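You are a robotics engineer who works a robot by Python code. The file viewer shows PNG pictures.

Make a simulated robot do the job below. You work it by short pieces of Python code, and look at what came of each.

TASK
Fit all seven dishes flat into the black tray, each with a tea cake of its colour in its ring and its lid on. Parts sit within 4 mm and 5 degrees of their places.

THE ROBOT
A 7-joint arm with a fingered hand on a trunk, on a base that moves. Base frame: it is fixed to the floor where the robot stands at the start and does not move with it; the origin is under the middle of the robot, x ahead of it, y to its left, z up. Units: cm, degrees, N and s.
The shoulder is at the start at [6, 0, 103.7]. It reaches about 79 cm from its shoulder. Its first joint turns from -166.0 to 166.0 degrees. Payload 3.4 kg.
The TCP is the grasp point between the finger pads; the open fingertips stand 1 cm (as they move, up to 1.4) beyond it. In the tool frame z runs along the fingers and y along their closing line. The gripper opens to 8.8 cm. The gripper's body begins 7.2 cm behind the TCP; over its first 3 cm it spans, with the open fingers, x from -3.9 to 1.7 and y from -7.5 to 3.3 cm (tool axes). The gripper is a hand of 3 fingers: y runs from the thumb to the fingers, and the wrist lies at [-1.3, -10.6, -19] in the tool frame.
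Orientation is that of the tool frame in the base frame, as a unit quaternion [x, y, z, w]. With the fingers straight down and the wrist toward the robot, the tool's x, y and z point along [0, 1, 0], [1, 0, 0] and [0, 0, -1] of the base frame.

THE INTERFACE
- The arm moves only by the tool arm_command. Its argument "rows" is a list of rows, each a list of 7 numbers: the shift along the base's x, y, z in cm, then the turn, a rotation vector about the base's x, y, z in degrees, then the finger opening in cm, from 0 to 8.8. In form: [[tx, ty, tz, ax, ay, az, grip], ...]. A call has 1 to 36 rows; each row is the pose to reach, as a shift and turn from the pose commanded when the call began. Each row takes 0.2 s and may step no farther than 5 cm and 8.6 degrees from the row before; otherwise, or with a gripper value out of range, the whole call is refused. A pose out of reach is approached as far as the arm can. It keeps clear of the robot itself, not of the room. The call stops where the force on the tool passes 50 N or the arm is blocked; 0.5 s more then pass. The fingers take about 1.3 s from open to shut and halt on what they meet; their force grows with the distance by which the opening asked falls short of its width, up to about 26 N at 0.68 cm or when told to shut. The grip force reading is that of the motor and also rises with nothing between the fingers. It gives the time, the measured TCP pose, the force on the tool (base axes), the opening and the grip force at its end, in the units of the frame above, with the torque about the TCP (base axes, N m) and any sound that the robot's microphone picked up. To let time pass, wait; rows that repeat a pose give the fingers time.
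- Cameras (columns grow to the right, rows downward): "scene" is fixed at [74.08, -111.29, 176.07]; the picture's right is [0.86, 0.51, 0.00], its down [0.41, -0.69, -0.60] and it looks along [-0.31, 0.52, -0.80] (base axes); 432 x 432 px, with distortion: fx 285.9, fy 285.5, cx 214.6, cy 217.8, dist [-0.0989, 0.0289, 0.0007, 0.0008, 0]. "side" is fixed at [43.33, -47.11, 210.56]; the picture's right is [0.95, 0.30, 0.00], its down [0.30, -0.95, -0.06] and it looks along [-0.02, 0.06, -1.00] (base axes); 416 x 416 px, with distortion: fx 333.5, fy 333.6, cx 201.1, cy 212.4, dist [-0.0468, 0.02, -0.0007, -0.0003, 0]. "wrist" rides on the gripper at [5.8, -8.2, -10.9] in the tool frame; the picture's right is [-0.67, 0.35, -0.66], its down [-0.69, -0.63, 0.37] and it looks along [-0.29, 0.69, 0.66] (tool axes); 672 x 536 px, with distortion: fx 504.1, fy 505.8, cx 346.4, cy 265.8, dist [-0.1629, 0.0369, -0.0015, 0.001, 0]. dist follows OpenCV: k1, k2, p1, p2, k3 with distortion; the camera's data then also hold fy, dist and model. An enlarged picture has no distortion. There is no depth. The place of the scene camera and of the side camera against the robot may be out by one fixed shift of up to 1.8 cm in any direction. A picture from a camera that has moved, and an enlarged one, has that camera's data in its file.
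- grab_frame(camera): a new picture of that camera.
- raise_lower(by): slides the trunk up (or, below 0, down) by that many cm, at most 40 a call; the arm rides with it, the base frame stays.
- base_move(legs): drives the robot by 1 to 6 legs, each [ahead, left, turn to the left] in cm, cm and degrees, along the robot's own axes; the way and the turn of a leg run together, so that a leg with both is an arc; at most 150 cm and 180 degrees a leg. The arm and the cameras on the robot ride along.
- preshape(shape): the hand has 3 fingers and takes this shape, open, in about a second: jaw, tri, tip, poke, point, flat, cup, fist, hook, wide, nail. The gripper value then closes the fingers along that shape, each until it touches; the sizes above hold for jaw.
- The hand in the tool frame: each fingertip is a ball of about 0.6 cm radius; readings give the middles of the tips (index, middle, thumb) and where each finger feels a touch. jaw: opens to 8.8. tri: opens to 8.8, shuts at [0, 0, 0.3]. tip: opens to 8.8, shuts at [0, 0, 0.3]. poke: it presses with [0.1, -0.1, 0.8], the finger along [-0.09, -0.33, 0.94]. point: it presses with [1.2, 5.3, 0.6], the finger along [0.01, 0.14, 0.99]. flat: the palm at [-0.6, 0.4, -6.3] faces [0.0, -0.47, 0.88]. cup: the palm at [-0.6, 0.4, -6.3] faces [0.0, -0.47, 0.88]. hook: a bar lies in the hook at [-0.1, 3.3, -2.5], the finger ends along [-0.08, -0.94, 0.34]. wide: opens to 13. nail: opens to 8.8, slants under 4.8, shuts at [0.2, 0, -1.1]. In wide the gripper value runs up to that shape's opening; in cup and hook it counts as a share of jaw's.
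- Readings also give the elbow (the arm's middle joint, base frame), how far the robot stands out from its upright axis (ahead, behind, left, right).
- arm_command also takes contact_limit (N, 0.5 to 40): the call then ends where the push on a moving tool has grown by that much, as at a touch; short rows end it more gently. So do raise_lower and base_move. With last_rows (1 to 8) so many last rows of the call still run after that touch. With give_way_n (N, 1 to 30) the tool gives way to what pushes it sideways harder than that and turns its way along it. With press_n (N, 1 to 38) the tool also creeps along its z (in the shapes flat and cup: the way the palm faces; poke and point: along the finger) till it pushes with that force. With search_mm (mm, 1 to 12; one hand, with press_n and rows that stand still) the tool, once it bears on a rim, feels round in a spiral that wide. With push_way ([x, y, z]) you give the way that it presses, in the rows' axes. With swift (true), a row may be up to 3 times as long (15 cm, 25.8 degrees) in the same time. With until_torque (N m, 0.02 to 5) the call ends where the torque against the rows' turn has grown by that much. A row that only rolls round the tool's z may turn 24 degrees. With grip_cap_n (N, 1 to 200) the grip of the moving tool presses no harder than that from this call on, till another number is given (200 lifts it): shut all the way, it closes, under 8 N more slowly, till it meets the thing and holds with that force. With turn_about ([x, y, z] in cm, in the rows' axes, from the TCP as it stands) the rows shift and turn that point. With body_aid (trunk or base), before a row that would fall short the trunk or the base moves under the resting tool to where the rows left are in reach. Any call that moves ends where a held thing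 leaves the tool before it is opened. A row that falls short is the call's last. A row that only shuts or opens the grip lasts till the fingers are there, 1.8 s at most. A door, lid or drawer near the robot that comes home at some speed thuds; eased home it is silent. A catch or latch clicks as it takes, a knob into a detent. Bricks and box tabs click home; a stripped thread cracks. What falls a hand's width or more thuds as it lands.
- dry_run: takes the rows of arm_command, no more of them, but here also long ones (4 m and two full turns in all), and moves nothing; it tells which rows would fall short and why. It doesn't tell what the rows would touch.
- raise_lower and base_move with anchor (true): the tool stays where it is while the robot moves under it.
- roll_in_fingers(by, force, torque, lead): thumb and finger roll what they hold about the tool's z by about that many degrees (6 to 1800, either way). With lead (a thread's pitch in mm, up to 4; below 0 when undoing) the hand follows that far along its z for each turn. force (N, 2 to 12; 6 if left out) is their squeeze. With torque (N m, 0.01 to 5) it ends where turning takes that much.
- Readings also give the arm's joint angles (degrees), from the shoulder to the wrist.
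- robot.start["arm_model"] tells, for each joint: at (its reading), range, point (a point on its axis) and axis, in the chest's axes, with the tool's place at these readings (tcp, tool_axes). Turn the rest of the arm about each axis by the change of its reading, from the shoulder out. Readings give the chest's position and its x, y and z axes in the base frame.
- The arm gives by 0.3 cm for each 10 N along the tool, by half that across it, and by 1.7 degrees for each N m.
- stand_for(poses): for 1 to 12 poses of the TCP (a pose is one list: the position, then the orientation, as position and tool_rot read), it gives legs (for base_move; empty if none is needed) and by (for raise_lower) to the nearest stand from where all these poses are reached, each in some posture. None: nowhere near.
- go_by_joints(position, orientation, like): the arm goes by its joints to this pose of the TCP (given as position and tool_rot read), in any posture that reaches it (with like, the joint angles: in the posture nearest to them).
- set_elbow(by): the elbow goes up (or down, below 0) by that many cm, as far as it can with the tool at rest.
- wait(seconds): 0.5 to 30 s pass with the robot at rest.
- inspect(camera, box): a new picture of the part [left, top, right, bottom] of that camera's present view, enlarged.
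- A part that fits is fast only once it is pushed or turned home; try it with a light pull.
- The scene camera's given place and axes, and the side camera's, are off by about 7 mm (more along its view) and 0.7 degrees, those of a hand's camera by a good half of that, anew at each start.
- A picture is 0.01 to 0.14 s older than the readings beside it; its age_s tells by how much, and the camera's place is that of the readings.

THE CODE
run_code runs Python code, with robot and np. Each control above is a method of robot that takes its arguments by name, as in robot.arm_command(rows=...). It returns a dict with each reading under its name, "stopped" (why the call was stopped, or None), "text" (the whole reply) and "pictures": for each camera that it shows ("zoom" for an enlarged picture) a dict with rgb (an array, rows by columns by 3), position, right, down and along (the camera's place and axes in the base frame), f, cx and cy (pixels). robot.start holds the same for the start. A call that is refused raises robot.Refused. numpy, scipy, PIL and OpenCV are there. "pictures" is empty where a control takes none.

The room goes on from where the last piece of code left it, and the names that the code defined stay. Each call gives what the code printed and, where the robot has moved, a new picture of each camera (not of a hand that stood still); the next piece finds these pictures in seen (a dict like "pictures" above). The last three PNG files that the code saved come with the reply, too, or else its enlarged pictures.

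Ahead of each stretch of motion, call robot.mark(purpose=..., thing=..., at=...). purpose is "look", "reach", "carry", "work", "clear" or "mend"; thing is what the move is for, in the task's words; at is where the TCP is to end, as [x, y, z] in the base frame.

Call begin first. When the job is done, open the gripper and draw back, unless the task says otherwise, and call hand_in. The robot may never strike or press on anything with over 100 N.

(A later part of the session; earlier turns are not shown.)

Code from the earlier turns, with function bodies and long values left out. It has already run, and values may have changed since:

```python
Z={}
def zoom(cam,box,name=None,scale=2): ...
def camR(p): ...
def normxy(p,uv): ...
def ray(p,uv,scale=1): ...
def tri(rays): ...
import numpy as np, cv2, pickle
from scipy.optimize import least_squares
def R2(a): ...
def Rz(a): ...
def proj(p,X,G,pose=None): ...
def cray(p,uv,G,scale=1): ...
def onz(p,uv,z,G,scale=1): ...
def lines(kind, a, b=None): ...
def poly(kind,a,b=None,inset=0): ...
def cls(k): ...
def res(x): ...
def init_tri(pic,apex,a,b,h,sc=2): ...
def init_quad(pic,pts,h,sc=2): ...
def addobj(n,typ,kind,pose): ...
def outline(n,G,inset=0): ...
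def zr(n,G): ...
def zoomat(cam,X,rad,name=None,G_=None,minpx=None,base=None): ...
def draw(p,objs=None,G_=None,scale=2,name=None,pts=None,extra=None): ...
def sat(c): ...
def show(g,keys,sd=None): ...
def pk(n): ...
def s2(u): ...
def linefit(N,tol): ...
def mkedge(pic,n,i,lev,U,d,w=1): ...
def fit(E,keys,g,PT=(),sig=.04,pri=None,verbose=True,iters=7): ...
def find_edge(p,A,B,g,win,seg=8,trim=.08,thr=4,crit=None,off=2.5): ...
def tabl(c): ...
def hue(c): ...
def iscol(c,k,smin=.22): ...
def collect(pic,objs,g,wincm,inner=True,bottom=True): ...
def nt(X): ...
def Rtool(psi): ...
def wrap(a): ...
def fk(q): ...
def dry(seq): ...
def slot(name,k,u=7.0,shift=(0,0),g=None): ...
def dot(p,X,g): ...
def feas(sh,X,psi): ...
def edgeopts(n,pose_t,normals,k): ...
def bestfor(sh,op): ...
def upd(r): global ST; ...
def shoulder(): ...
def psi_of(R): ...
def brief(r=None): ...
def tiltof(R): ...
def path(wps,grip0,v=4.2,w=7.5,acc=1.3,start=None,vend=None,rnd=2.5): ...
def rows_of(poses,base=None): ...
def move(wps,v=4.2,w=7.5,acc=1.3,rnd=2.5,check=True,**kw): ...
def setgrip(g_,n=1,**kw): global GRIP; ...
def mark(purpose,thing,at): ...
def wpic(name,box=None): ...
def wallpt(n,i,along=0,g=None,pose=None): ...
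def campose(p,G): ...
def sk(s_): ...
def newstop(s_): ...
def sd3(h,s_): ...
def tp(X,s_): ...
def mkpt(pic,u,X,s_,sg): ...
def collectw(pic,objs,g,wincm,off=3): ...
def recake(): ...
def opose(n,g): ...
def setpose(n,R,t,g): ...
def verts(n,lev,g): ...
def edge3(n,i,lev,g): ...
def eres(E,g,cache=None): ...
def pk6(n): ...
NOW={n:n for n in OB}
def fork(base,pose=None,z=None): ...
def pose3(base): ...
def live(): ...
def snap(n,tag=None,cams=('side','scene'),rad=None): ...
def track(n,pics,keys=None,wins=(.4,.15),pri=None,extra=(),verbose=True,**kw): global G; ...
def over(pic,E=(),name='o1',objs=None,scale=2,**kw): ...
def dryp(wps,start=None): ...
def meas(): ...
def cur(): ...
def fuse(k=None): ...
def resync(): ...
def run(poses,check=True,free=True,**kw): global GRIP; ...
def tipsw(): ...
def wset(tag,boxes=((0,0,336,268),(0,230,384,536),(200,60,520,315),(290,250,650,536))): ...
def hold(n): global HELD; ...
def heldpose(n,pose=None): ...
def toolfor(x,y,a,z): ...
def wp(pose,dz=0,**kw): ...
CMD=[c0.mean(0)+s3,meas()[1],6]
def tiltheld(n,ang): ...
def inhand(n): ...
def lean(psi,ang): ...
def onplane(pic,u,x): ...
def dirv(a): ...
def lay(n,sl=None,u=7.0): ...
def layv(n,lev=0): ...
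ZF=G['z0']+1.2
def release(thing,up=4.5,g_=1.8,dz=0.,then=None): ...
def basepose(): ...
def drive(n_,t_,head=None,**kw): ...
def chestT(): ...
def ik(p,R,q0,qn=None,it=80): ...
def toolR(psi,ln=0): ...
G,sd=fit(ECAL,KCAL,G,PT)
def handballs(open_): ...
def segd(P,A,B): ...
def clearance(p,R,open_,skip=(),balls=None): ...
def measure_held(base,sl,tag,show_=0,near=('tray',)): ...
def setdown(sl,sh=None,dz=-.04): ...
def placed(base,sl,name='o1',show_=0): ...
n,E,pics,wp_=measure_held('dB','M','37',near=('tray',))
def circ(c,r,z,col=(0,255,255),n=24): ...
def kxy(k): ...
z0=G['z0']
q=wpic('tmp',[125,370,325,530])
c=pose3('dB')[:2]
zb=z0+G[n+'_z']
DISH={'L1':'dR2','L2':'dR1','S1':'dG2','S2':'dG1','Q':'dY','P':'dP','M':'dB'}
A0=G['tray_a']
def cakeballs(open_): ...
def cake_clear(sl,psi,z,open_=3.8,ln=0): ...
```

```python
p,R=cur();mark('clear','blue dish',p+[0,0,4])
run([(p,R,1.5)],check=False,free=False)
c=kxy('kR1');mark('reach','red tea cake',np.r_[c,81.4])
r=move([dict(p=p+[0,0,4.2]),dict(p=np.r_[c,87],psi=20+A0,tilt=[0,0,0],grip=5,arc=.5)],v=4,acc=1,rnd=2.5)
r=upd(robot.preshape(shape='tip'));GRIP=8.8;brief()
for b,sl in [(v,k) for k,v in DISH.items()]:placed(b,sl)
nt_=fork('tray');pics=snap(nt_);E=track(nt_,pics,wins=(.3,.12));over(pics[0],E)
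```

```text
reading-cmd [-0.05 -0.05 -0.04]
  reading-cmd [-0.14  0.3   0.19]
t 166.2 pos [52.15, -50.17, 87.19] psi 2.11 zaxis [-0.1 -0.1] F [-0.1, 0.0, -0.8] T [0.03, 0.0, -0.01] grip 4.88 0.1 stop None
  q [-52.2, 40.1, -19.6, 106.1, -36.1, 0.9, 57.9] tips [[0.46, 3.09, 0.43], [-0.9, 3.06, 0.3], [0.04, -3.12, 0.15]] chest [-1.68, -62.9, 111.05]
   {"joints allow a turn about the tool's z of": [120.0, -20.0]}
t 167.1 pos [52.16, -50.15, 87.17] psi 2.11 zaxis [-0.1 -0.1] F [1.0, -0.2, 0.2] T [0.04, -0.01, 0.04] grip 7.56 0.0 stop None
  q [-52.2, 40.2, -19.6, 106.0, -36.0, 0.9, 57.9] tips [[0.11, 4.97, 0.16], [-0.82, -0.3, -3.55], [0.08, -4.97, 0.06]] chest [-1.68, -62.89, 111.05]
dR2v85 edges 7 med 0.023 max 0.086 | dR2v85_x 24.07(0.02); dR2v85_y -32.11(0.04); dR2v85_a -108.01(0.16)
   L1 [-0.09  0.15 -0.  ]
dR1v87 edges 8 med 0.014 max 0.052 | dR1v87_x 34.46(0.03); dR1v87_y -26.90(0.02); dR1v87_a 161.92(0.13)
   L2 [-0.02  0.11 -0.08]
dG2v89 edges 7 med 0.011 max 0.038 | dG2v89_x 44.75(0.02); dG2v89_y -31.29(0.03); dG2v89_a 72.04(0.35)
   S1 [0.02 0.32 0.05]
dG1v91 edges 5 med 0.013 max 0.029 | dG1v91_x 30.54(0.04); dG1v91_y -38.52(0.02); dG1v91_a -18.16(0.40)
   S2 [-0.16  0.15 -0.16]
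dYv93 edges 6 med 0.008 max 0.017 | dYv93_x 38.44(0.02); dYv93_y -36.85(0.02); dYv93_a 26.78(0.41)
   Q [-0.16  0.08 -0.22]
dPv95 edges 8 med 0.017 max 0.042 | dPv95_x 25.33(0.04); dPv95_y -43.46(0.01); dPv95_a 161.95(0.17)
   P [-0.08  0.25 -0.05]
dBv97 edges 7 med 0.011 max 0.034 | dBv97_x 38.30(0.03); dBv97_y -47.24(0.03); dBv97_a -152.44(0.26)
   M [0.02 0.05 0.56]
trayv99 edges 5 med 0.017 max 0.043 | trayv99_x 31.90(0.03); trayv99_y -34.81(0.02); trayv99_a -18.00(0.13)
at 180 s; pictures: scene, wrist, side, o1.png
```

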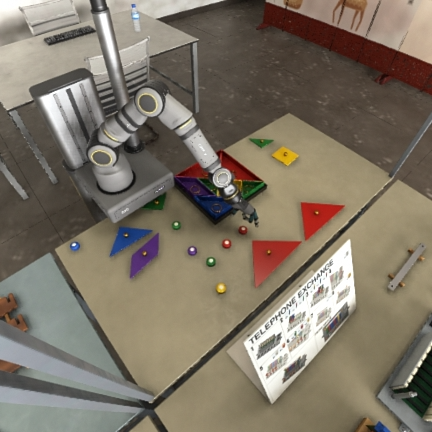

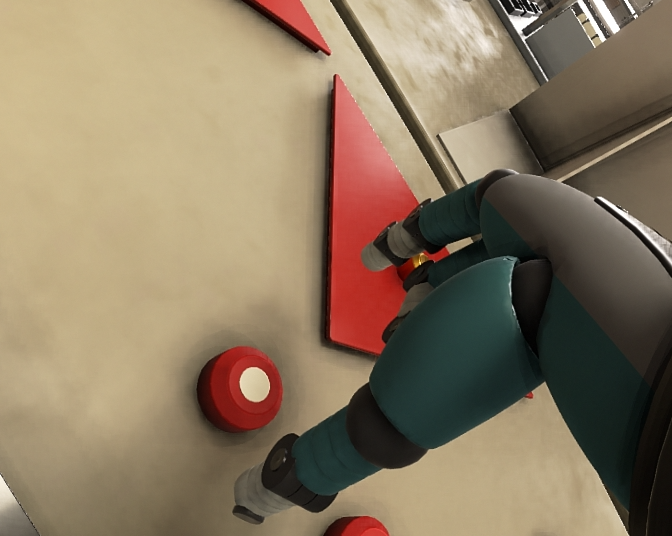

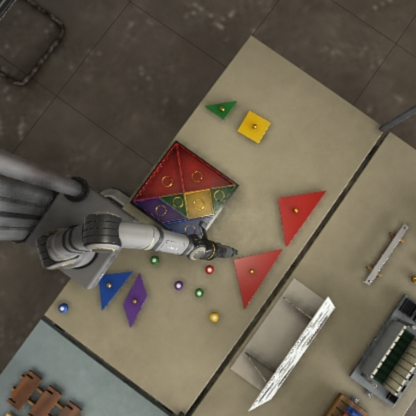

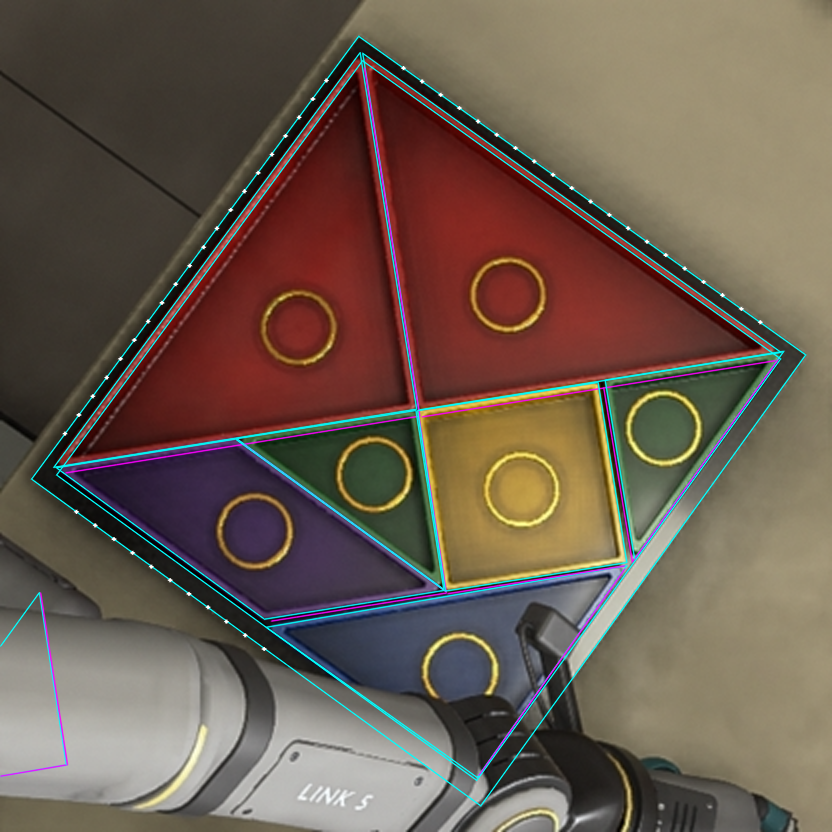

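```python
lib13=r'''
def wzoom(X,rad,name,stop=None):
    base=wpic('_b');base['stop']=stop;return_=zoomat('wrist',X,rad,name,base=base);return_['stop']=stop;return return_
def dot2(p,X,r=.95):
    u=proj(p,X,G)[0];R,o=campose(p,G);d=(X-o)@R[2];rp=r*p['f']/d;im=p['rgb'].astype(float).min(2)
    yy,xx=np.mgrid[:im.shape[0],:im.shape[1]];roi=np.hypot(xx-u[0],yy-u[1])<rp*1.25
    core=np.hypot(xx-u[0],yy-u[1])<rp*.3;m=((im>.72*np.percentile(im[core],60))&roi).astype(np.uint8)
    m=cv2.morphologyEx(m,cv2.MORPH_OPEN,np.ones((5,5),np.uint8));k,lab,stt,cen=cv2.connectedComponentsWithStats(m)
    j=1+np.argmin(np.linalg.norm(cen[1:]-u,axis=1)-np.sqrt(stt[1:,4])*.5);cnt=max(cv2.findContours((lab==j).astype(np.uint8),cv2.RETR_EXTERNAL,cv2.CHAIN_APPROX_NONE)[0],key=len)[:,0].astype(float)
    Pz=np.array([onz(p,c_,X[2],G)[:2] for c_ in cnt[::max(1,len(cnt)//60)]])
    s_=least_squares(lambda v:np.linalg.norm(Pz-v[:2],axis=1)-v[2],np.r_[Pz.mean(0),.7],loss='cauchy',f_scale=.015)
    return s_.x[:2],s_.x[2],float(np.median(np.abs(s_.fun)))
def locate(tag,objs,setcmd=True):
    s_,w_=wset(tag);E=[]
    for win in (.35,.12):
        E=sum([collectw(p,[NOW[b] for b in objs],G,win) for p in w_],[])
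        if not E:break
        g,sd=fit(E,sk(s_),G,verbose=False,iters=4,pri={k:(0,.1) for k in sk(s_)[:3]});G.update(g)
    if E:print('locate',len(E),'edges med %.3f'%np.median(np.abs(eres(E,G))),sd3(G,s_),'sd',np.array([sd[k] for k in sk(s_)[:3]]),'true-cmd',meas()[0]+sd3(G,s_)-CMD[0])
    if setcmd and E:CMD[0]=meas()[0]+sd3(G,s_);CMD[2]=max(CMD[2],4)
    return s_,w_,E
TAG=[40]
def tag():
    TAG[0]+=1;return str(TAG[0])
HDOT=1.85
def cake_fixed(k,z=None):
    X=np.r_[kxy(k),(z or G['z0'])+HDOT];out=[]
    for cam in ['side','scene']:
        p=zoomat(cam,X,5,'_'+cam)
        try:
            c,r_,e=dot2(p,X)
            if abs(r_-.7)<.12 and e<.04:out.append(c)
        except Exception as ex:pass
    return out
'''
open('lib13.py','w').write(lib13);exec(lib13)
NOW['tray']='tray'
s_,w_,E=locate(tag(),['lR1','lR2'])
X=np.r_[kxy('kR1'),G['z0']+HDOT];q=wzoom(X,2.5,'tmp',s_);print(dot2(q,X),kxy('kR1'),cake_fixed('kR1'))
c=kxy('kR1');draw(q,[],name='o1',scale=1,extra=circ(c,1.65,z0)+circ(c,1.65,z0+1.25,(255,255,0))+circ(c,.7,z0+HDOT,(0,0,255)))
```

```text
locate 7 edges med 0.011 [ 0.05  0.02 -0.05] sd [0.05 0.04 0.05] true-cmd [-0.01  0.19  0.02]
(array([ 52.36, -50.38]), np.float64(0.6898004771351952), 0.0023992693268594656) [ 52.29 -50.47] [array([ 52.28, -50.45])]
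at 186 s; pictures: o1.png
```

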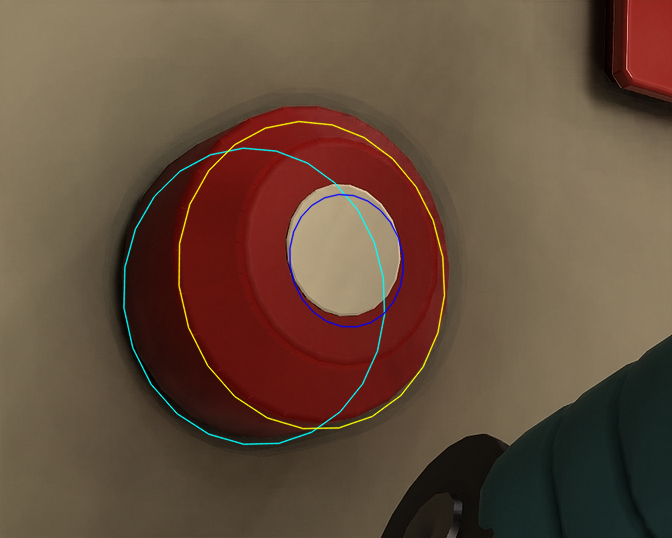

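```python
c=np.array([52.33,-50.43]);ps=20+A0
r=move([dict(p=np.r_[c,83.5],psi=ps,tilt=[0,0,0],grip=5.0),dict(p=np.r_[c,81.35],v=1.2,grip=4.6)],v=2.0,acc=.7,rnd=1.5)
s_=newstop('p'+tag());q=wzoom(np.r_[c,z0+HDOT],3,'tmp',s_);print(dot2(q,np.r_[c,z0+HDOT]),tipsw())
draw(q,[],name='o1',scale=1,pts=proj(q,tipsw(),G))
q=zoomat('scene',np.r_[c,83],5,'tmp2');draw(q,[],name='o2')
```

```text
reading-cmd [-0.17 -0.39 -0.04]
t 190.2 pos [52.16, -50.82, 81.31] psi 2.11 zaxis [-0.1 -0.1] F [-0.7, -0.1, 0.0] T [0.02, -0.01, 0.0] grip 4.38 0.1 stop None
  q [-56.6, 51.9, -25.4, 103.1, -31.1, -7.2, 59.4] tips [[-0.05, 2.9, 0.32], [-0.78, -0.26, -3.9], [0.07, -2.82, 0.31]] chest [-1.67, -62.89, 111.05]
   {"joints allow a turn about the tool's z of": [110.0, -120.0]}
(array([ 52.1 , -50.49]), np.float64(0.6778660555214928), 0.004459150200294304) [[ 55.06 -50.76  80.99]
 [ 51.93 -51.6   85.21]
 [ 49.34 -50.85  81.  ]]
at 190 s; pictures: scene, wrist, side, o1.png, o2.png
```

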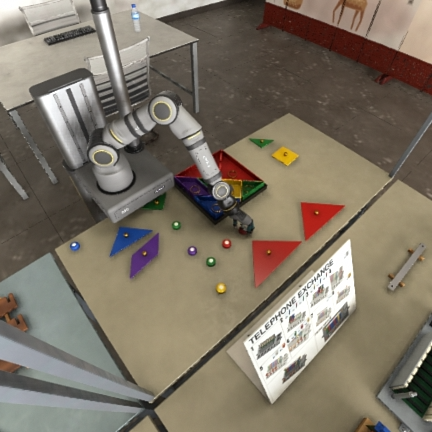

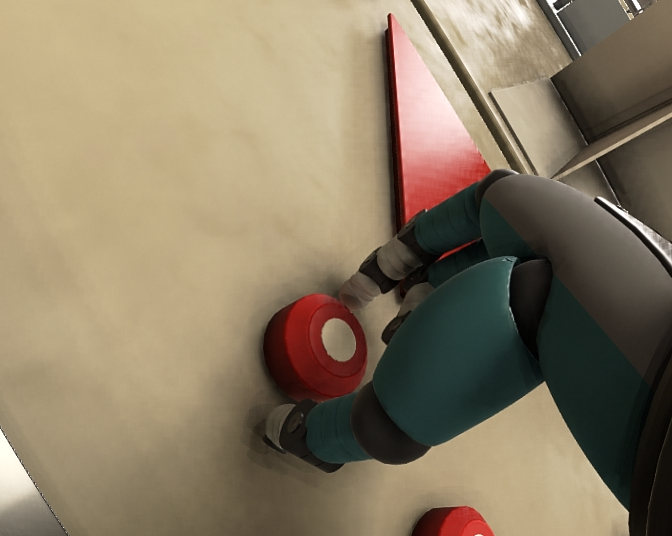

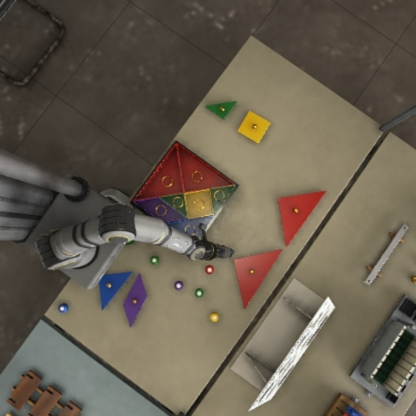

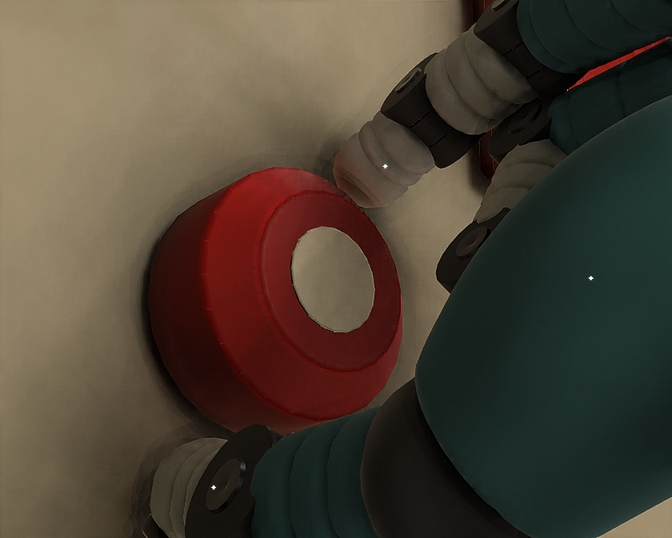

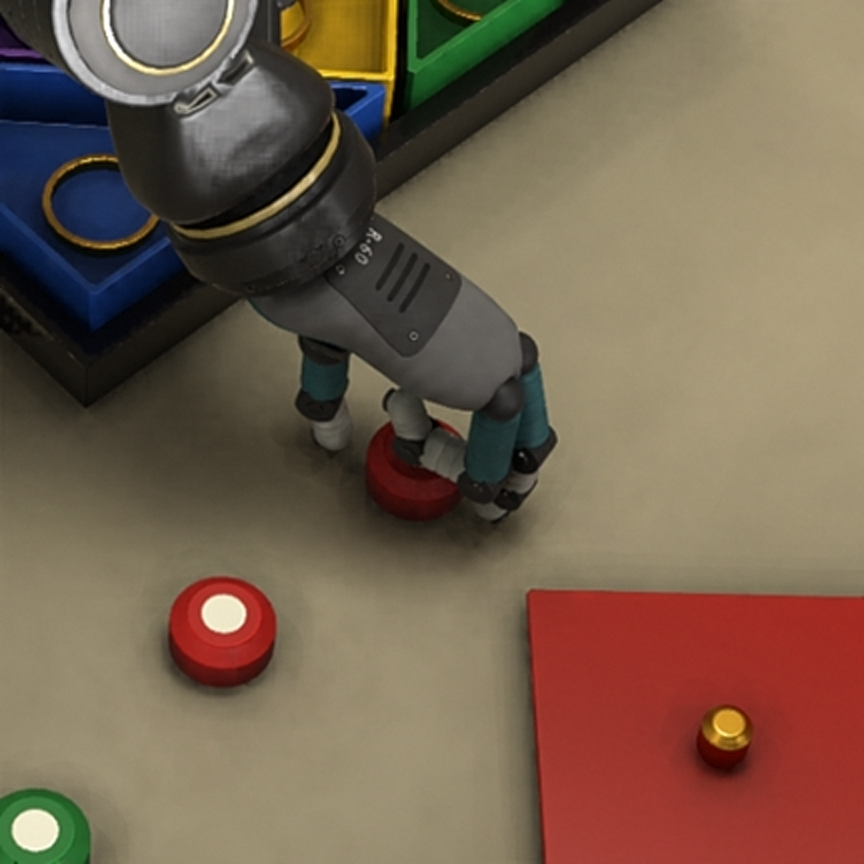

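```python
resync();p,R=cur();p=p+[-.03,.32,.04];CMD[0]=CMD[0]+0
run([(p,R,4.2)],check=False);setgrip(0,2,grip_cap_n=8)
def cake_inhand(hz):
    """cake's dot in the tool frame, taking it to lie hz above the TCP"""
    p,R=meas();X=p+[0,0,hz];s_=newstop('p'+tag());q=wzoom(X,2.6,'tmpk',s_);c,r_,e=dot2(q,X)
    v=R.inv().apply(np.r_[c,X[2]]-p);print('dot in tool',v,'r %.3f e %.3f'%(r_,e));return v
HZ=z0+HDOT-meas()[0][2];print(HZ);v0=cake_inhand(HZ)
ring=pose3('dR1')[:2];psp=40+A0
mark('carry','red tea cake',np.r_[ring,83.1])
p=cur()[0];off=toolR(psp).apply(v0)[:2]
r=move([dict(p=p+[0,0,5.3]),dict(p=np.r_[ring-off,86.7],psi=psp,arc=.3),dict(p=np.r_[ring-off,84.0],v=1.3)],v=3.5,acc=.7,rnd=2.2)
v1=cake_inhand(HZ);s_,w_,E=locate(tag(),['dR1','dG2','dY','tray'],setcmd=False)
over(w_[0],E,scale=1);over(w_[1],E,'o2',scale=1,extra=circ(ring,1.82,ZF+.88,(255,0,0)))
```

```text
reading-cmd [ 0.01 -0.07  0.14]
t 192.6 pos [52.14, -50.56, 81.5] psi 2.11 zaxis [-0.1 -0.1] F [0.1, -0.2, 0.1] T [-0.01, -0.02, 0.02] grip 2.81 8.2 stop None
  q [-57.0, 51.8, -25.3, 102.9, -30.8, -6.7, 59.4] tips [[0.03, 2.01, 0.28], [-0.88, -0.29, -4.62], [-0.03, -2.1, 0.21]] chest [-1.68, -62.89, 111.05]
   {'mean force': [-0.02, 0.25, -0.12], 'touch': [[0.04, 1.63, 0.31], None, [-0.04, -1.72, 0.16]], "joints allow a turn about the tool's z of": [110.0, -120.0]}
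0.3771344065435187
dot in tool [ 0.01  0.07 -0.38] r 0.686 e 0.003
  reading-cmd [ 0.12  0.02 -0.08]
t 196.3 pos [34.52, -26.92, 83.92] psi 22.02 zaxis [0.1 0.1] F [1.2, -0.6, 1.4] T [0.02, 0.0, -0.01] grip 2.83 8.3 stop None
  q [-103.4, 49.3, -34.2, 106.8, -19.2, 2.2, 66.0] tips [[0.03, 2.01, 0.28], [-0.77, -0.21, -4.91], [-0.03, -2.1, 0.21]] chest [-1.73, -62.84, 111.05]
   {'touch': [[0.03, 1.65, 0.32], None, [0.01, -1.69, 0.21]], "joints allow a turn about the tool's z of": [110.0, -160.0]}
dot in tool [ 0.04 -0.06 -0.38] r 0.685 e 0.004
locate 8 edges med 0.019 [0.03 0.06 0.14] sd [0.03 0.03 0.03] true-cmd [0.11 0.07 0.09]
at 196 s; pictures: scene, wrist, side, o1.png, o2.png
```

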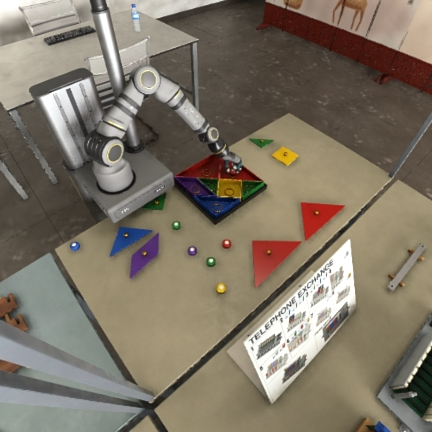

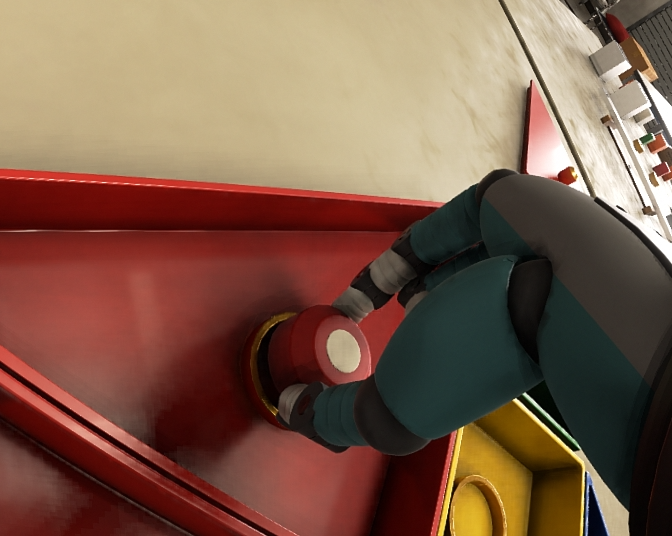

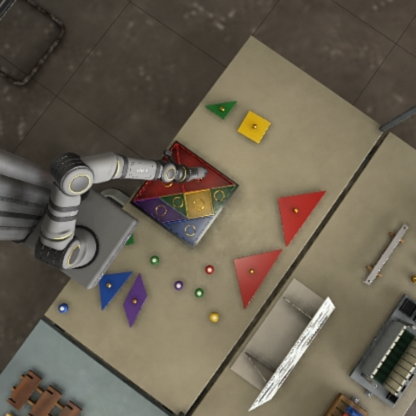

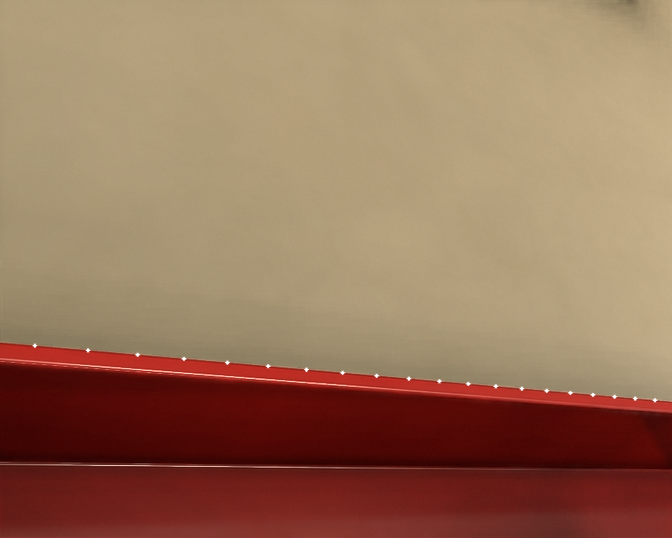

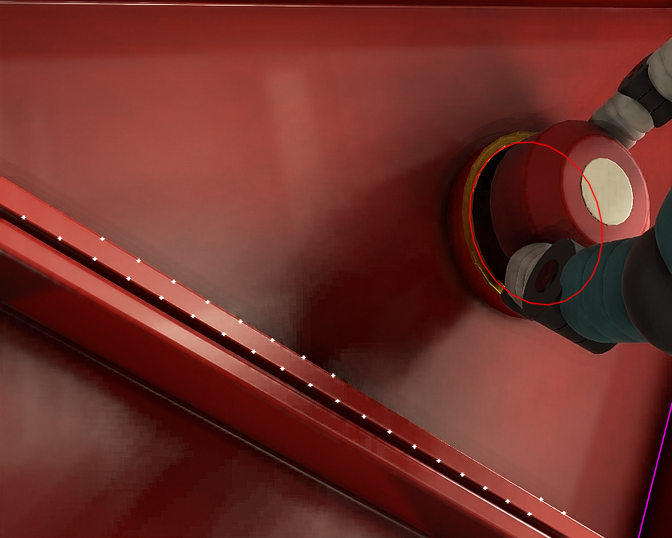

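```python
def cake_pos(s_,v):
    p,R=meas();return p+sd3(G,s_)+R.apply(v)
def cake_lower(s_,v,ring,zb=ZF+.3+.2):
    X=cake_pos(s_,v);d=np.r_[ring-X[:2],zb-(X[2]-HDOT)];print('cake off ring',-d[:2],'down',d[2]);p=cur()[0]
    return move([dict(p=p+d*[1,1,.25]),dict(p=p+d)],v=.4,acc=.25,rnd=0,contact_limit=3.5)
def cake_reach(k,psi,first,arc=.5,via=()):
    cs=cake_fixed(k)
    if cs:
        c=np.mean(cs,0);print(k,'moved by',c-kxy(k));G[k+'_x'],G[k+'_y']=c
    c=kxy(k);mark('reach',{'R':'red','G':'green','B':'blue','Y':'yellow','P':'purple'}[k[1]]+' tea cake',np.r_[c,81.4])
    move(first+list(via)+[dict(p=np.r_[c,86.6],psi=psi,tilt=[0,0,0],grip=5.0,arc=arc),dict(p=np.r_[c,83.2],v=1.6)],v=4,acc=1,rnd=2.2)
    s_=newstop('p'+tag());X=np.r_[c,z0+HDOT];q=wzoom(X,3,'tmpk',s_);cw,r_,e=dot2(q,X);print('wrist sees cake at',cw-meas()[0][:2],'from the TCP; r %.3f e %.3f'%(r_,e))
    return cw-meas()[0][:2],r_
def cake_grip(d,dz):
    global HZ,v0
    p=cur()[0]+np.r_[d,dz];move([dict(p=p,grip=4.4)],v=.9,acc=.5);setgrip(0,2,grip_cap_n=8)
    HZ=z0+HDOT-(meas()[0][2]+cur()[0][2])/2;v0=cake_inhand(HZ)
def cake_release(thing,g_=4.0):
    p,R=cur();mark('clear',thing,p+[0,0,3.5]);run([(p,R,g_)],check=False,free=False);return [dict(p=np.r_[p[:2],86.8])]
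def cake_check(k,sl):
    ring=pose3(DISH[sl])[:2];G[k+'_x'],G[k+'_y']=ring;X=np.r_[ring,ZF+.3+HDOT];rs=[]
    for cam in ['side','scene']:
        p=zoomat(cam,X,5,'_'+cam)
        try:
            c,r_,e=dot2(p,X);print(' ',k,cam,'off ring',c-ring,'r %.2f e %.3f'%(r_,e))
        except Exception as ex:print(' ',cam,'hidden')
    draw(Z['_scene'],[],name='o3',scale=1)
cake_lower(s_,v1,ring)
first=cake_release('red tea cake')
d,r_=cake_reach('kR2',25+A0,first,arc=.3)
cake_check('kR1','L2')
```

```text
cake off ring [0.02 0.06] down -0.8697039657637049
  reading-cmd [0.02 0.   0.06]
t 197.3 pos [34.44, -26.99, 83.16] psi 22.02 zaxis [0.1 0.1] F [0.8, 0.4, -0.6] T [-0.02, -0.01, 0.03] grip 2.83 7.7 stop None
  q [-103.5, 50.7, -34.4, 106.6, -18.8, 1.2, 66.4] tips [[0.03, 2.01, 0.28], [-0.77, -0.21, -4.91], [-0.03, -2.1, 0.21]] chest [-1.73, -62.84, 111.05]
   {'touch': [[0.08, 1.62, 0.29], None, [0.02, -1.66, 0.19]], "joints allow a turn about the tool's z of": [110.0, -160.0]}
  reading-cmd [ 0.02 -0.01  0.04]
kR2 moved by [ 0. -0.]
  reading-cmd [-0.05  0.2   0.13]
t 202.2 pos [49.85, -59.04, 83.33] psi 6.81 zaxis [-0.3 -0. ] F [0.2, -0.5, -0.5] T [0.04, 0.02, 0.02] grip 4.96 0.0 stop None
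  q [-48.8, 44.8, -29.5, 114.7, -47.6, -19.4, 60.9] tips [[0.07, 2.97, 0.25], [-0.81, -0.29, -4.08], [0.04, -3.08, 0.37]] chest [-1.67, -62.9, 111.04]
   {"joints allow a turn about the tool's z of": [170.0, -340.0]}
wrist sees cake at [ 0.03 -0.28] from the TCP; r 0.691 e 0.003
  kR1 side off ring [ 0.   -0.04] r 0.66 e 0.014
  kR1 scene off ring [-0.04  0.02] r 0.63 e 0.024
at 202 s; pictures: scene, wrist, side, o3.png
```

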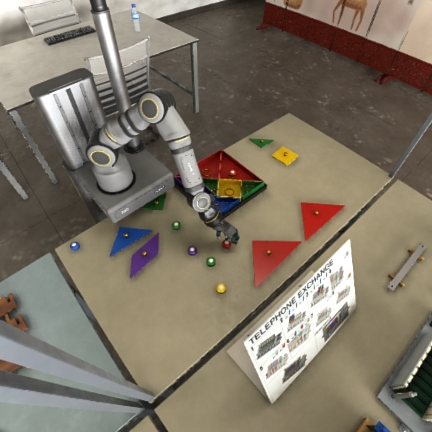

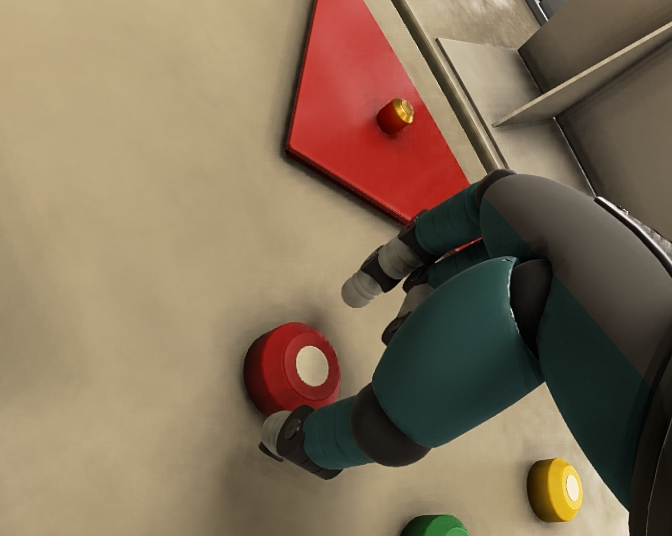

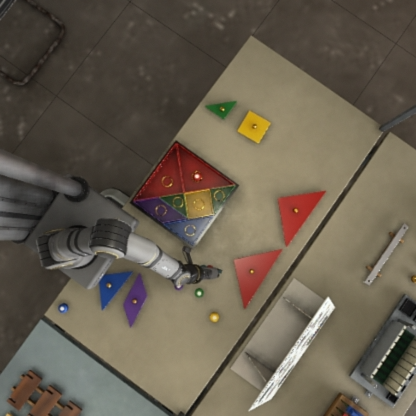

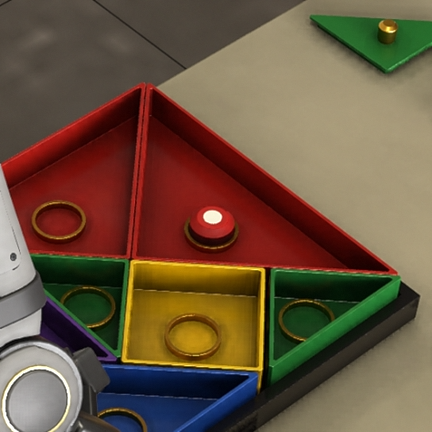

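```python
def cake_grip(d,k=.6):
    global HZ,v0
    p=cur()[0];dz=81.4-(meas()[0][2]+p[2])/2;p=p+np.r_[k*d,dz];move([dict(p=p,grip=4.4)],v=.9,acc=.5)
    s_=newstop('p'+tag());X=meas()[0]+[0,0,.45];X[2]=z0+HDOT;q=wzoom(X,3,'tmpk',s_);cw,r_,e=dot2(q,X);v=meas()[1].inv().apply(np.r_[cw-meas()[0][:2],0]);print('cake in tool',v,'r %.3f e %.3f'%(r_,e))
    if abs(v[0])>.6 or abs(v[1])>.6 or abs(r_-.69)>.05:raise RuntimeError('cake not where expected')
    if abs(v[0])>.2:
        p,R=cur();run([(p+R.apply([v[0],v[1],0]),R,4.0)],check=False)
    setgrip(0,2,grip_cap_n=8)
    HZ=z0+HDOT-(meas()[0][2]+cur()[0][2])/2;v0=cake_inhand(HZ)
def cake_carry(k,sl,psp,zh=84.0,arc=.4,via=(),objs=None):
    global v1,s_,ring
    b=DISH[sl];n=NOW[b];ring=pose3(b)[:2];name={'R':'red','G':'green','B':'blue','Y':'yellow','P':'purple'}[k[1]]+' tea cake'
    mark('carry',name,np.r_[ring,83.1]);p=cur()[0];off=toolR(psp).apply([v0[0],-.04,0])[:2]
    move([dict(p=p+[0,0,5.3])]+list(via)+[dict(p=np.r_[ring-off,86.8],psi=psp,arc=arc),dict(p=np.r_[ring-off,zh],v=1.2)],v=3.6,acc=.7,rnd=2.0)
    v1=cake_inhand(HZ);s_,w_,E=locate(tag(),objs or (list(DISH.values())+['tray']),setcmd=False)
    X=cake_pos(s_,v1);print('cake off ring',X[:2]-ring,'bottom',X[2]-HDOT)
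    q=wzoom(np.r_[ring,83],3.6,'tmpk',s_);draw(q,[],name='o1',scale=1,extra=circ(ring,1.82,ZF+.88,(255,0,0))+circ(X[:2],1.66,X[2]-HDOT,(0,255,255)))
cake_grip(d)
cake_carry('kR2','L1',30+A0)
```

```text
reading-cmd [-0.15  0.15 -0.01]
t 203.5 pos [49.76, -59.22, 81.34] psi 6.97 zaxis [-0.3 -0.2] F [-0.2, -0.6, -0.8] T [-0.01, 0.0, -0.03] grip 4.4 0.0 stop None
  q [-51.0, 49.9, -31.8, 113.3, -44.3, -22.8, 60.9] tips [[0.01, 2.81, 0.36], [-0.81, -0.31, -3.94], [0.01, -2.88, 0.36]] chest [-1.67, -62.9, 111.09]
   {"joints allow a turn about the tool's z of": [170.0, -150.0]}
cake in tool [-0.02 -0.03  0.  ] r 0.687 e 0.005
t 205.0 pos [49.74, -59.23, 81.33] psi 6.97 zaxis [-0.3 -0.2] F [0.4, -0.6, 0.5] T [0.0, 0.0, 0.0] grip 2.83 7.9 stop None
  q [-51.0, 49.9, -31.9, 113.4, -44.3, -22.8, 60.9] tips [[0.02, 1.9, 0.39], [-0.7, -0.3, -4.38], [0.01, -2.16, 0.16]] chest [-1.68, -62.9, 111.09]
   {'mean force': [0.34, -0.01, 0.06], 'touch': [[0.03, 1.58, 0.3], None, [-0.03, -1.59, 0.13]], "joints allow a turn about the tool's z of": [170.0, -150.0]}
dot in tool [-0.05 -0.09 -0.54] r 0.689 e 0.004
  reading-cmd [ 0.11  0.19 -0.18]
t 210.1 pos [24.21, -31.86, 83.82] psi 11.93 zaxis [-0.1  0.1] F [1.1, 0.1, 0.1] T [-0.03, 0.0, 0.0] grip 2.82 7.6 stop None
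  q [-105.4, 35.1, -18.3, 126.6, 94.3, -22.0, -34.9] tips [[0.02, 1.9, 0.39], [-0.71, -0.19, -4.89], [-0.12, -2.13, 0.22]] chest [-1.76, -62.76, 111.06]
   {'touch': [[0.03, 1.59, 0.28], None, [-0.08, -1.73, 0.17]], "joints allow a turn about the tool's z of": [300.0, 0.0]}
dot in tool [-0.15  0.04 -0.54] r 0.685 e 0.005
locate 20 edges med 0.043 [-0.09 -0.    0.06] sd [0.02 0.03 0.02] true-cmd [ 0.    0.16 -0.09]
cake off ring [0.12 0.11] bottom 82.56949978713752
at 210 s; pictures: scene, wrist, side, o1.png
```

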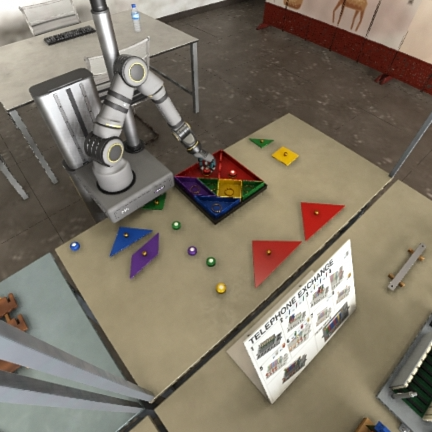

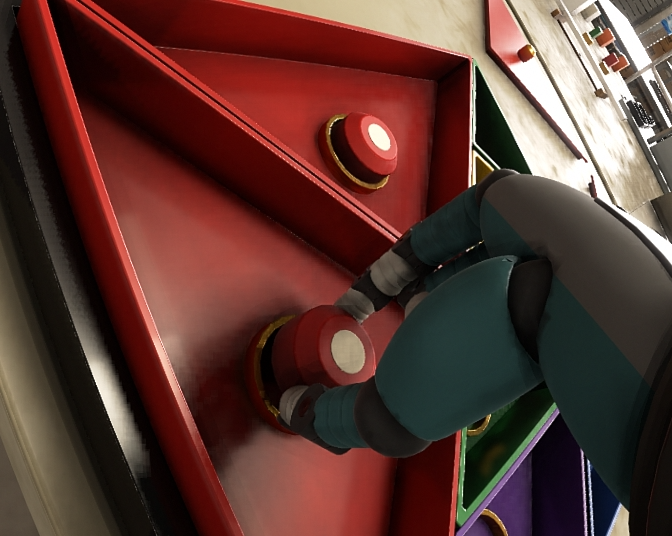

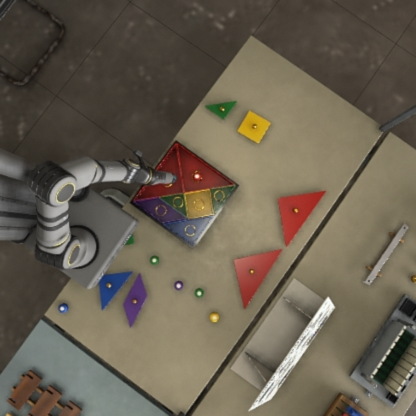

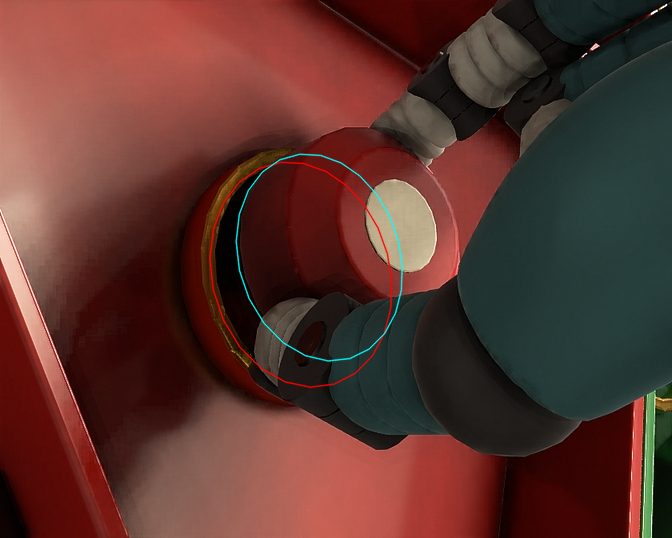

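```python
def cake_seat():
    r=cake_lower(s_,v1,ring);v2=cake_inhand(HZ)
    if r['stopped'] or np.linalg.norm(v2-v1)>.15:raise RuntimeError('look: cake may be on the ring')
cake_seat()
first=cake_release('red tea cake')
d,r_=cake_reach('kP',10+A0,first,arc=1)
cake_check('kR2','L1')
```

```text
cake off ring [0.12 0.11] down -0.84803268386365
  reading-cmd [ 0.14  0.17 -0.06]
t 211.2 pos [24.14, -31.96, 83.06] psi 12.02 zaxis [-0.1  0.1] F [1.1, 0.1, 2.6] T [0.01, -0.12, -0.03] grip 2.83 8.0 stop None
  q [-105.9, 36.8, -18.4, 126.4, 91.7, -21.7, -31.3] tips [[0.02, 1.9, 0.39], [-0.71, -0.19, -4.89], [-0.12, -2.13, 0.22]] chest [-1.76, -62.78, 111.07]
   {'touch': [[-0.1, 1.67, 0.46], None, [-0.15, -1.72, 0.21]], "joints allow a turn about the tool's z of": [300.0, 0.0]}
dot in tool [-0.3   0.04 -0.54] r 0.692 e 0.004
Traceback (most recent call last):
  File "code74", line 5, in <module>
    cake_seat()
    ~~~~~~~~~^^
  File "code74", line 4, in cake_seat
    if r['stopped'] or np.linalg.norm(v2-v1)>.15:raise RuntimeError('look: cake may be on the ring')
                                                 ^^^^^^^^^^^^^^^^^^^^^^^^^^^^^^^^^^^^^^^^^^^^^^^^^^^
RuntimeError: look: cake may be on the ring
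at 211 s; pictures: scene, wrist, side, 530_zoom.png
```

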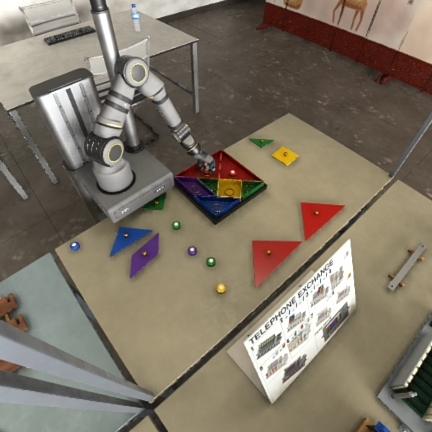

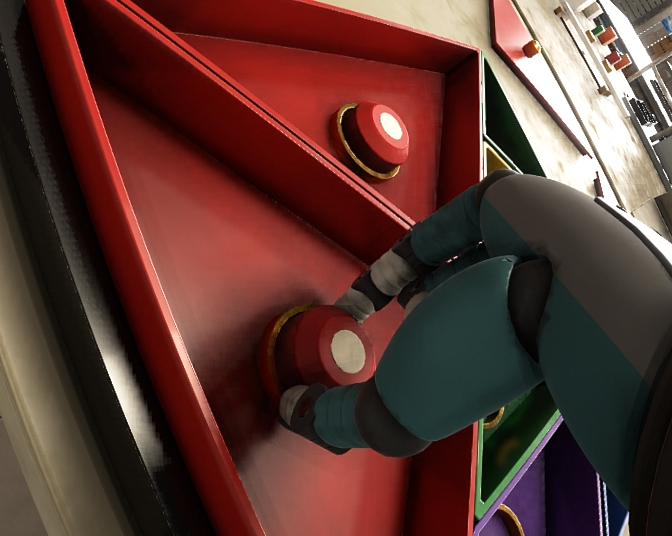

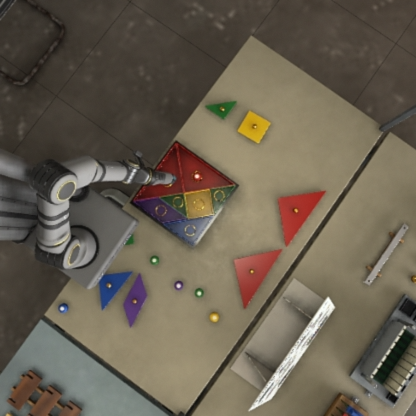

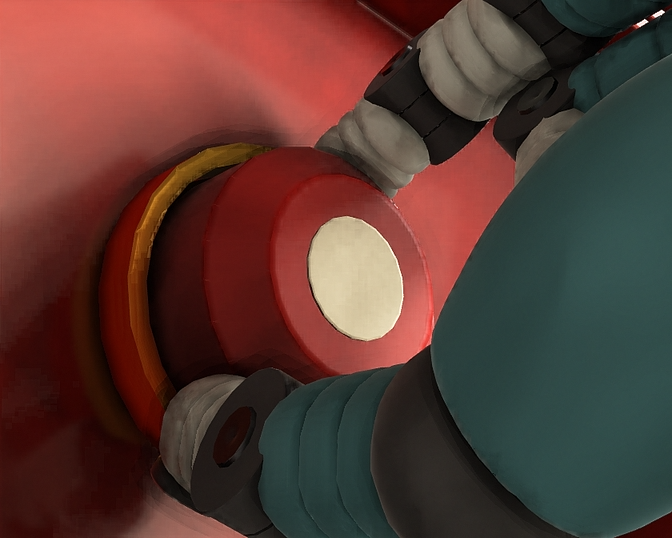

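```python
lib14=r'''
CIT=np.array([5.8,-8.2,-10.9])
def tcpc(q): return np.array(q['position'])-meas()[1].apply(CIT)
def cake_inhand(hz):
    s_=newstop('p'+tag());q=wzoom(meas()[0]+[0,0,hz],2.6,'tmpk',s_);p=tcpc(q);R=meas()[1];X=p+[0,0,hz];c,r_,e=dot2(q,X)
    v=R.inv().apply(np.r_[c,X[2]]-p);print('dot in tool',v,'r %.3f e %.3f'%(r_,e));return v
def cake_pos(s_,v):
    return tcpc(Z['tmpk'])+sd3(G,s_)+meas()[1].apply(v)
def cake_seen():
    """cake on the table: its place from the TCP (base axes)"""
    s_=newstop('p'+tag());X=np.r_[meas()[0][:2],z0+HDOT];q=wzoom(X,3,'tmpk',s_);p=tcpc(q)
    X[2]+=p[2]-(p[2]+meas()[0][2]+cur()[0][2])/3
    cw,r_,e=dot2(q,X);d=cw-p[:2];print('cake from TCP',d,'r %.3f e %.3f'%(r_,e));return d,r_
def cake_reach(k,psi,first,arc=.5,via=()):
    cs=cake_fixed(k)
    if cs:
        c=np.mean(cs,0);print(k,'moved by',c-kxy(k));G[k+'_x'],G[k+'_y']=c
    c=kxy(k);mark('reach',{'R':'red','G':'green','B':'blue','Y':'yellow','P':'purple'}[k[1]]+' tea cake',np.r_[c,81.4])
    move(first+list(via)+[dict(p=np.r_[c,86.6],psi=psi,tilt=[0,0,0],grip=5.0,arc=arc),dict(p=np.r_[c,83.2],v=1.6)],v=4,acc=1,rnd=2.2)
    return cake_seen()
def cake_grip(d,k=.7,zg=81.43,cap=8):
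    global HZ,v0
    p=cur()[0];dz=zg-(meas()[0][2]+p[2]+tcpc(Z['tmpk'])[2])/3;p=p+np.r_[k*d,dz];move([dict(p=p,grip=4.4)],v=.9,acc=.5)
    d,r_=cake_seen();v=meas()[1].inv().apply(np.r_[d,0])
    if abs(v[0])>.6 or abs(v[1])>.6 or abs(r_-.69)>.05:raise RuntimeError('cake not where expected')
    if abs(v[0])>.2:
        p,R=cur();run([(p+R.apply([v[0],v[1],0]),R,4.0)],check=False)
    setgrip(0,2,grip_cap_n=cap)
    HZ=z0+HDOT-(meas()[0][2]+cur()[0][2]+tcpc(wpic('_b'))[2])/3;v0=cake_inhand(HZ)
'''
open('lib14.py','w').write(lib14);exec(lib14)
print(cake_inhand(HZ))
first=cake_release('red tea cake')
d,r_=cake_reach('kP',10+A0,first,arc=1)
cake_check('kR2','L1')
```

```text
dot in tool [-0.27  0.03 -0.54] r 0.694 e 0.005
[-0.27  0.03 -0.54]
  reading-cmd [ 0.01  0.11 -0.15]
kP moved by [-0.01  0.  ]
  reading-cmd [-0.18  0.21 -0.04]
t 217.6 pos [40.37, -68.3, 83.16] psi -8.28 zaxis [0.  0.2] F [-0.9, -0.2, -0.8] T [0.03, -0.02, -0.02] grip 4.9 0.0 stop None
  q [-14.4, 30.6, -5.2, 137.3, -3.4, -24.8, 5.9] tips [[0.05, 3.13, 0.29], [-0.76, -0.35, -3.99], [-0.02, -3.11, 0.33]] chest [-1.78, -62.95, 111.09]
   {"joints allow a turn about the tool's z of": [30.0, -340.0]}
cake from TCP [ 0.09 -0.16] r 0.691 e 0.004
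  kR2 side off ring [-0.12  0.01] r 0.66 e 0.014
  kR2 scene off ring [-0.21  0.11] r 0.65 e 0.012
at 218 s; pictures: scene, wrist, side, o3.png
```

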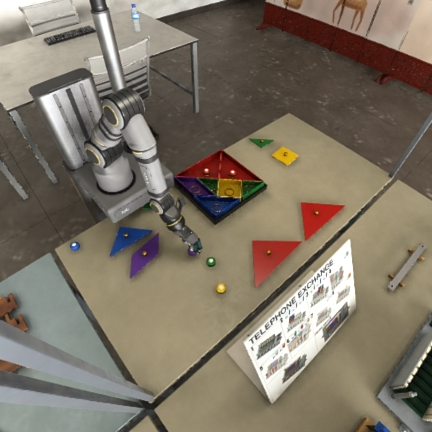

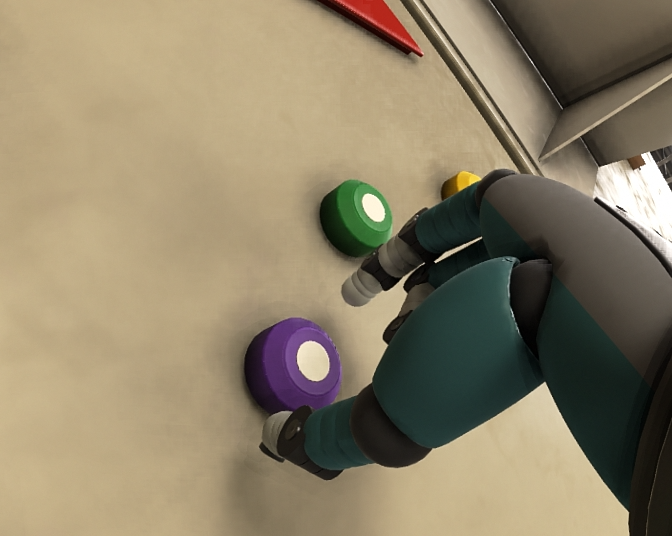

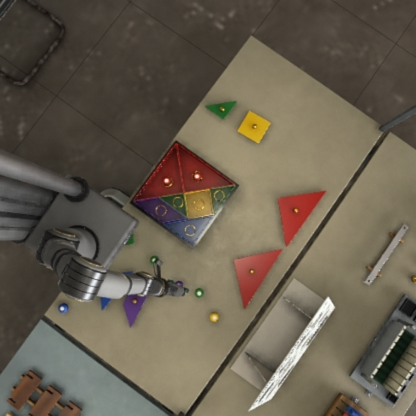

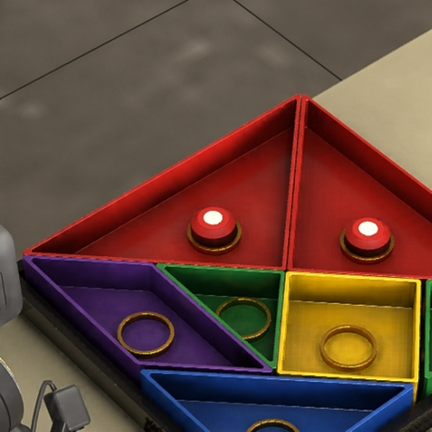

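```python
cake_grip(d)
cake_carry('kP','P',10+A0,arc=1)
```

```text
reading-cmd [ 0.1   0.25 -0.13]
t 218.6 pos [40.69, -68.35, 81.32] psi -8.28 zaxis [0.  0.2] F [-0.2, 0.3, 0.0] T [0.03, -0.02, 0.01] grip 4.39 0.1 stop None
  q [-14.3, 35.2, -5.0, 135.4, -3.1, -27.5, 6.0] tips [[0.01, 2.87, 0.27], [-0.76, -0.35, -3.99], [-0.03, -2.93, 0.33]] chest [-1.77, -62.95, 111.09]
   {"joints allow a turn about the tool's z of": [30.0, -340.0]}
cake from TCP [-0.08 -0.16] r 0.689 e 0.004
t 220.2 pos [40.67, -68.35, 81.3] psi -8.28 zaxis [0.  0.2] F [0.8, -0.5, -0.5] T [0.01, -0.03, -0.01] grip 2.83 8.1 stop None
  q [-14.3, 35.2, -5.0, 135.4, -3.1, -27.5, 6.0] tips [[-0.01, 1.92, 0.28], [-0.7, -0.29, -4.6], [-0.04, -2.11, 0.15]] chest [-1.77, -62.95, 111.09]
   {'mean force': [-0.08, 0.14, 0.22], 'touch': [[-0.12, 1.65, 0.28], None, [0.06, -1.77, 0.29]], "joints allow a turn about the tool's z of": [30.0, -340.0]}
dot in tool [-0.23  0.03 -0.53] r 0.687 e 0.005
  reading-cmd [-0.32  0.15 -0.16]
t 224.5 pos [25.08, -43.09, 83.84] psi -8.28 zaxis [-0.1  0.1] F [-0.7, 0.1, -0.4] T [0.03, 0.02, 0.03] grip 2.77 8.5 stop None
  q [-89.1, 27.2, -7.9, 142.2, 88.6, -31.6, -17.8] tips [[-0.01, 1.92, 0.28], [-0.66, -0.29, -4.9], [0.04, -2.13, 0.24]] chest [-1.76, -62.77, 111.14]
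   {'touch': [[-0.06, 1.65, 0.23], None, [0.04, -1.7, 0.29]], "joints allow a turn about the tool's z of": [250.0, -10.0]}
dot in tool [-0.24  0.01 -0.53] r 0.693 e 0.004
locate 31 edges med 0.028 [-0.05  0.07  0.06] sd [0.03 0.02 0.02] true-cmd [-0.32  0.19 -0.07]
cake off ring [-0.26  0.09] bottom 82.51808970550451
at 225 s; pictures: scene, wrist, side, o1.png
```

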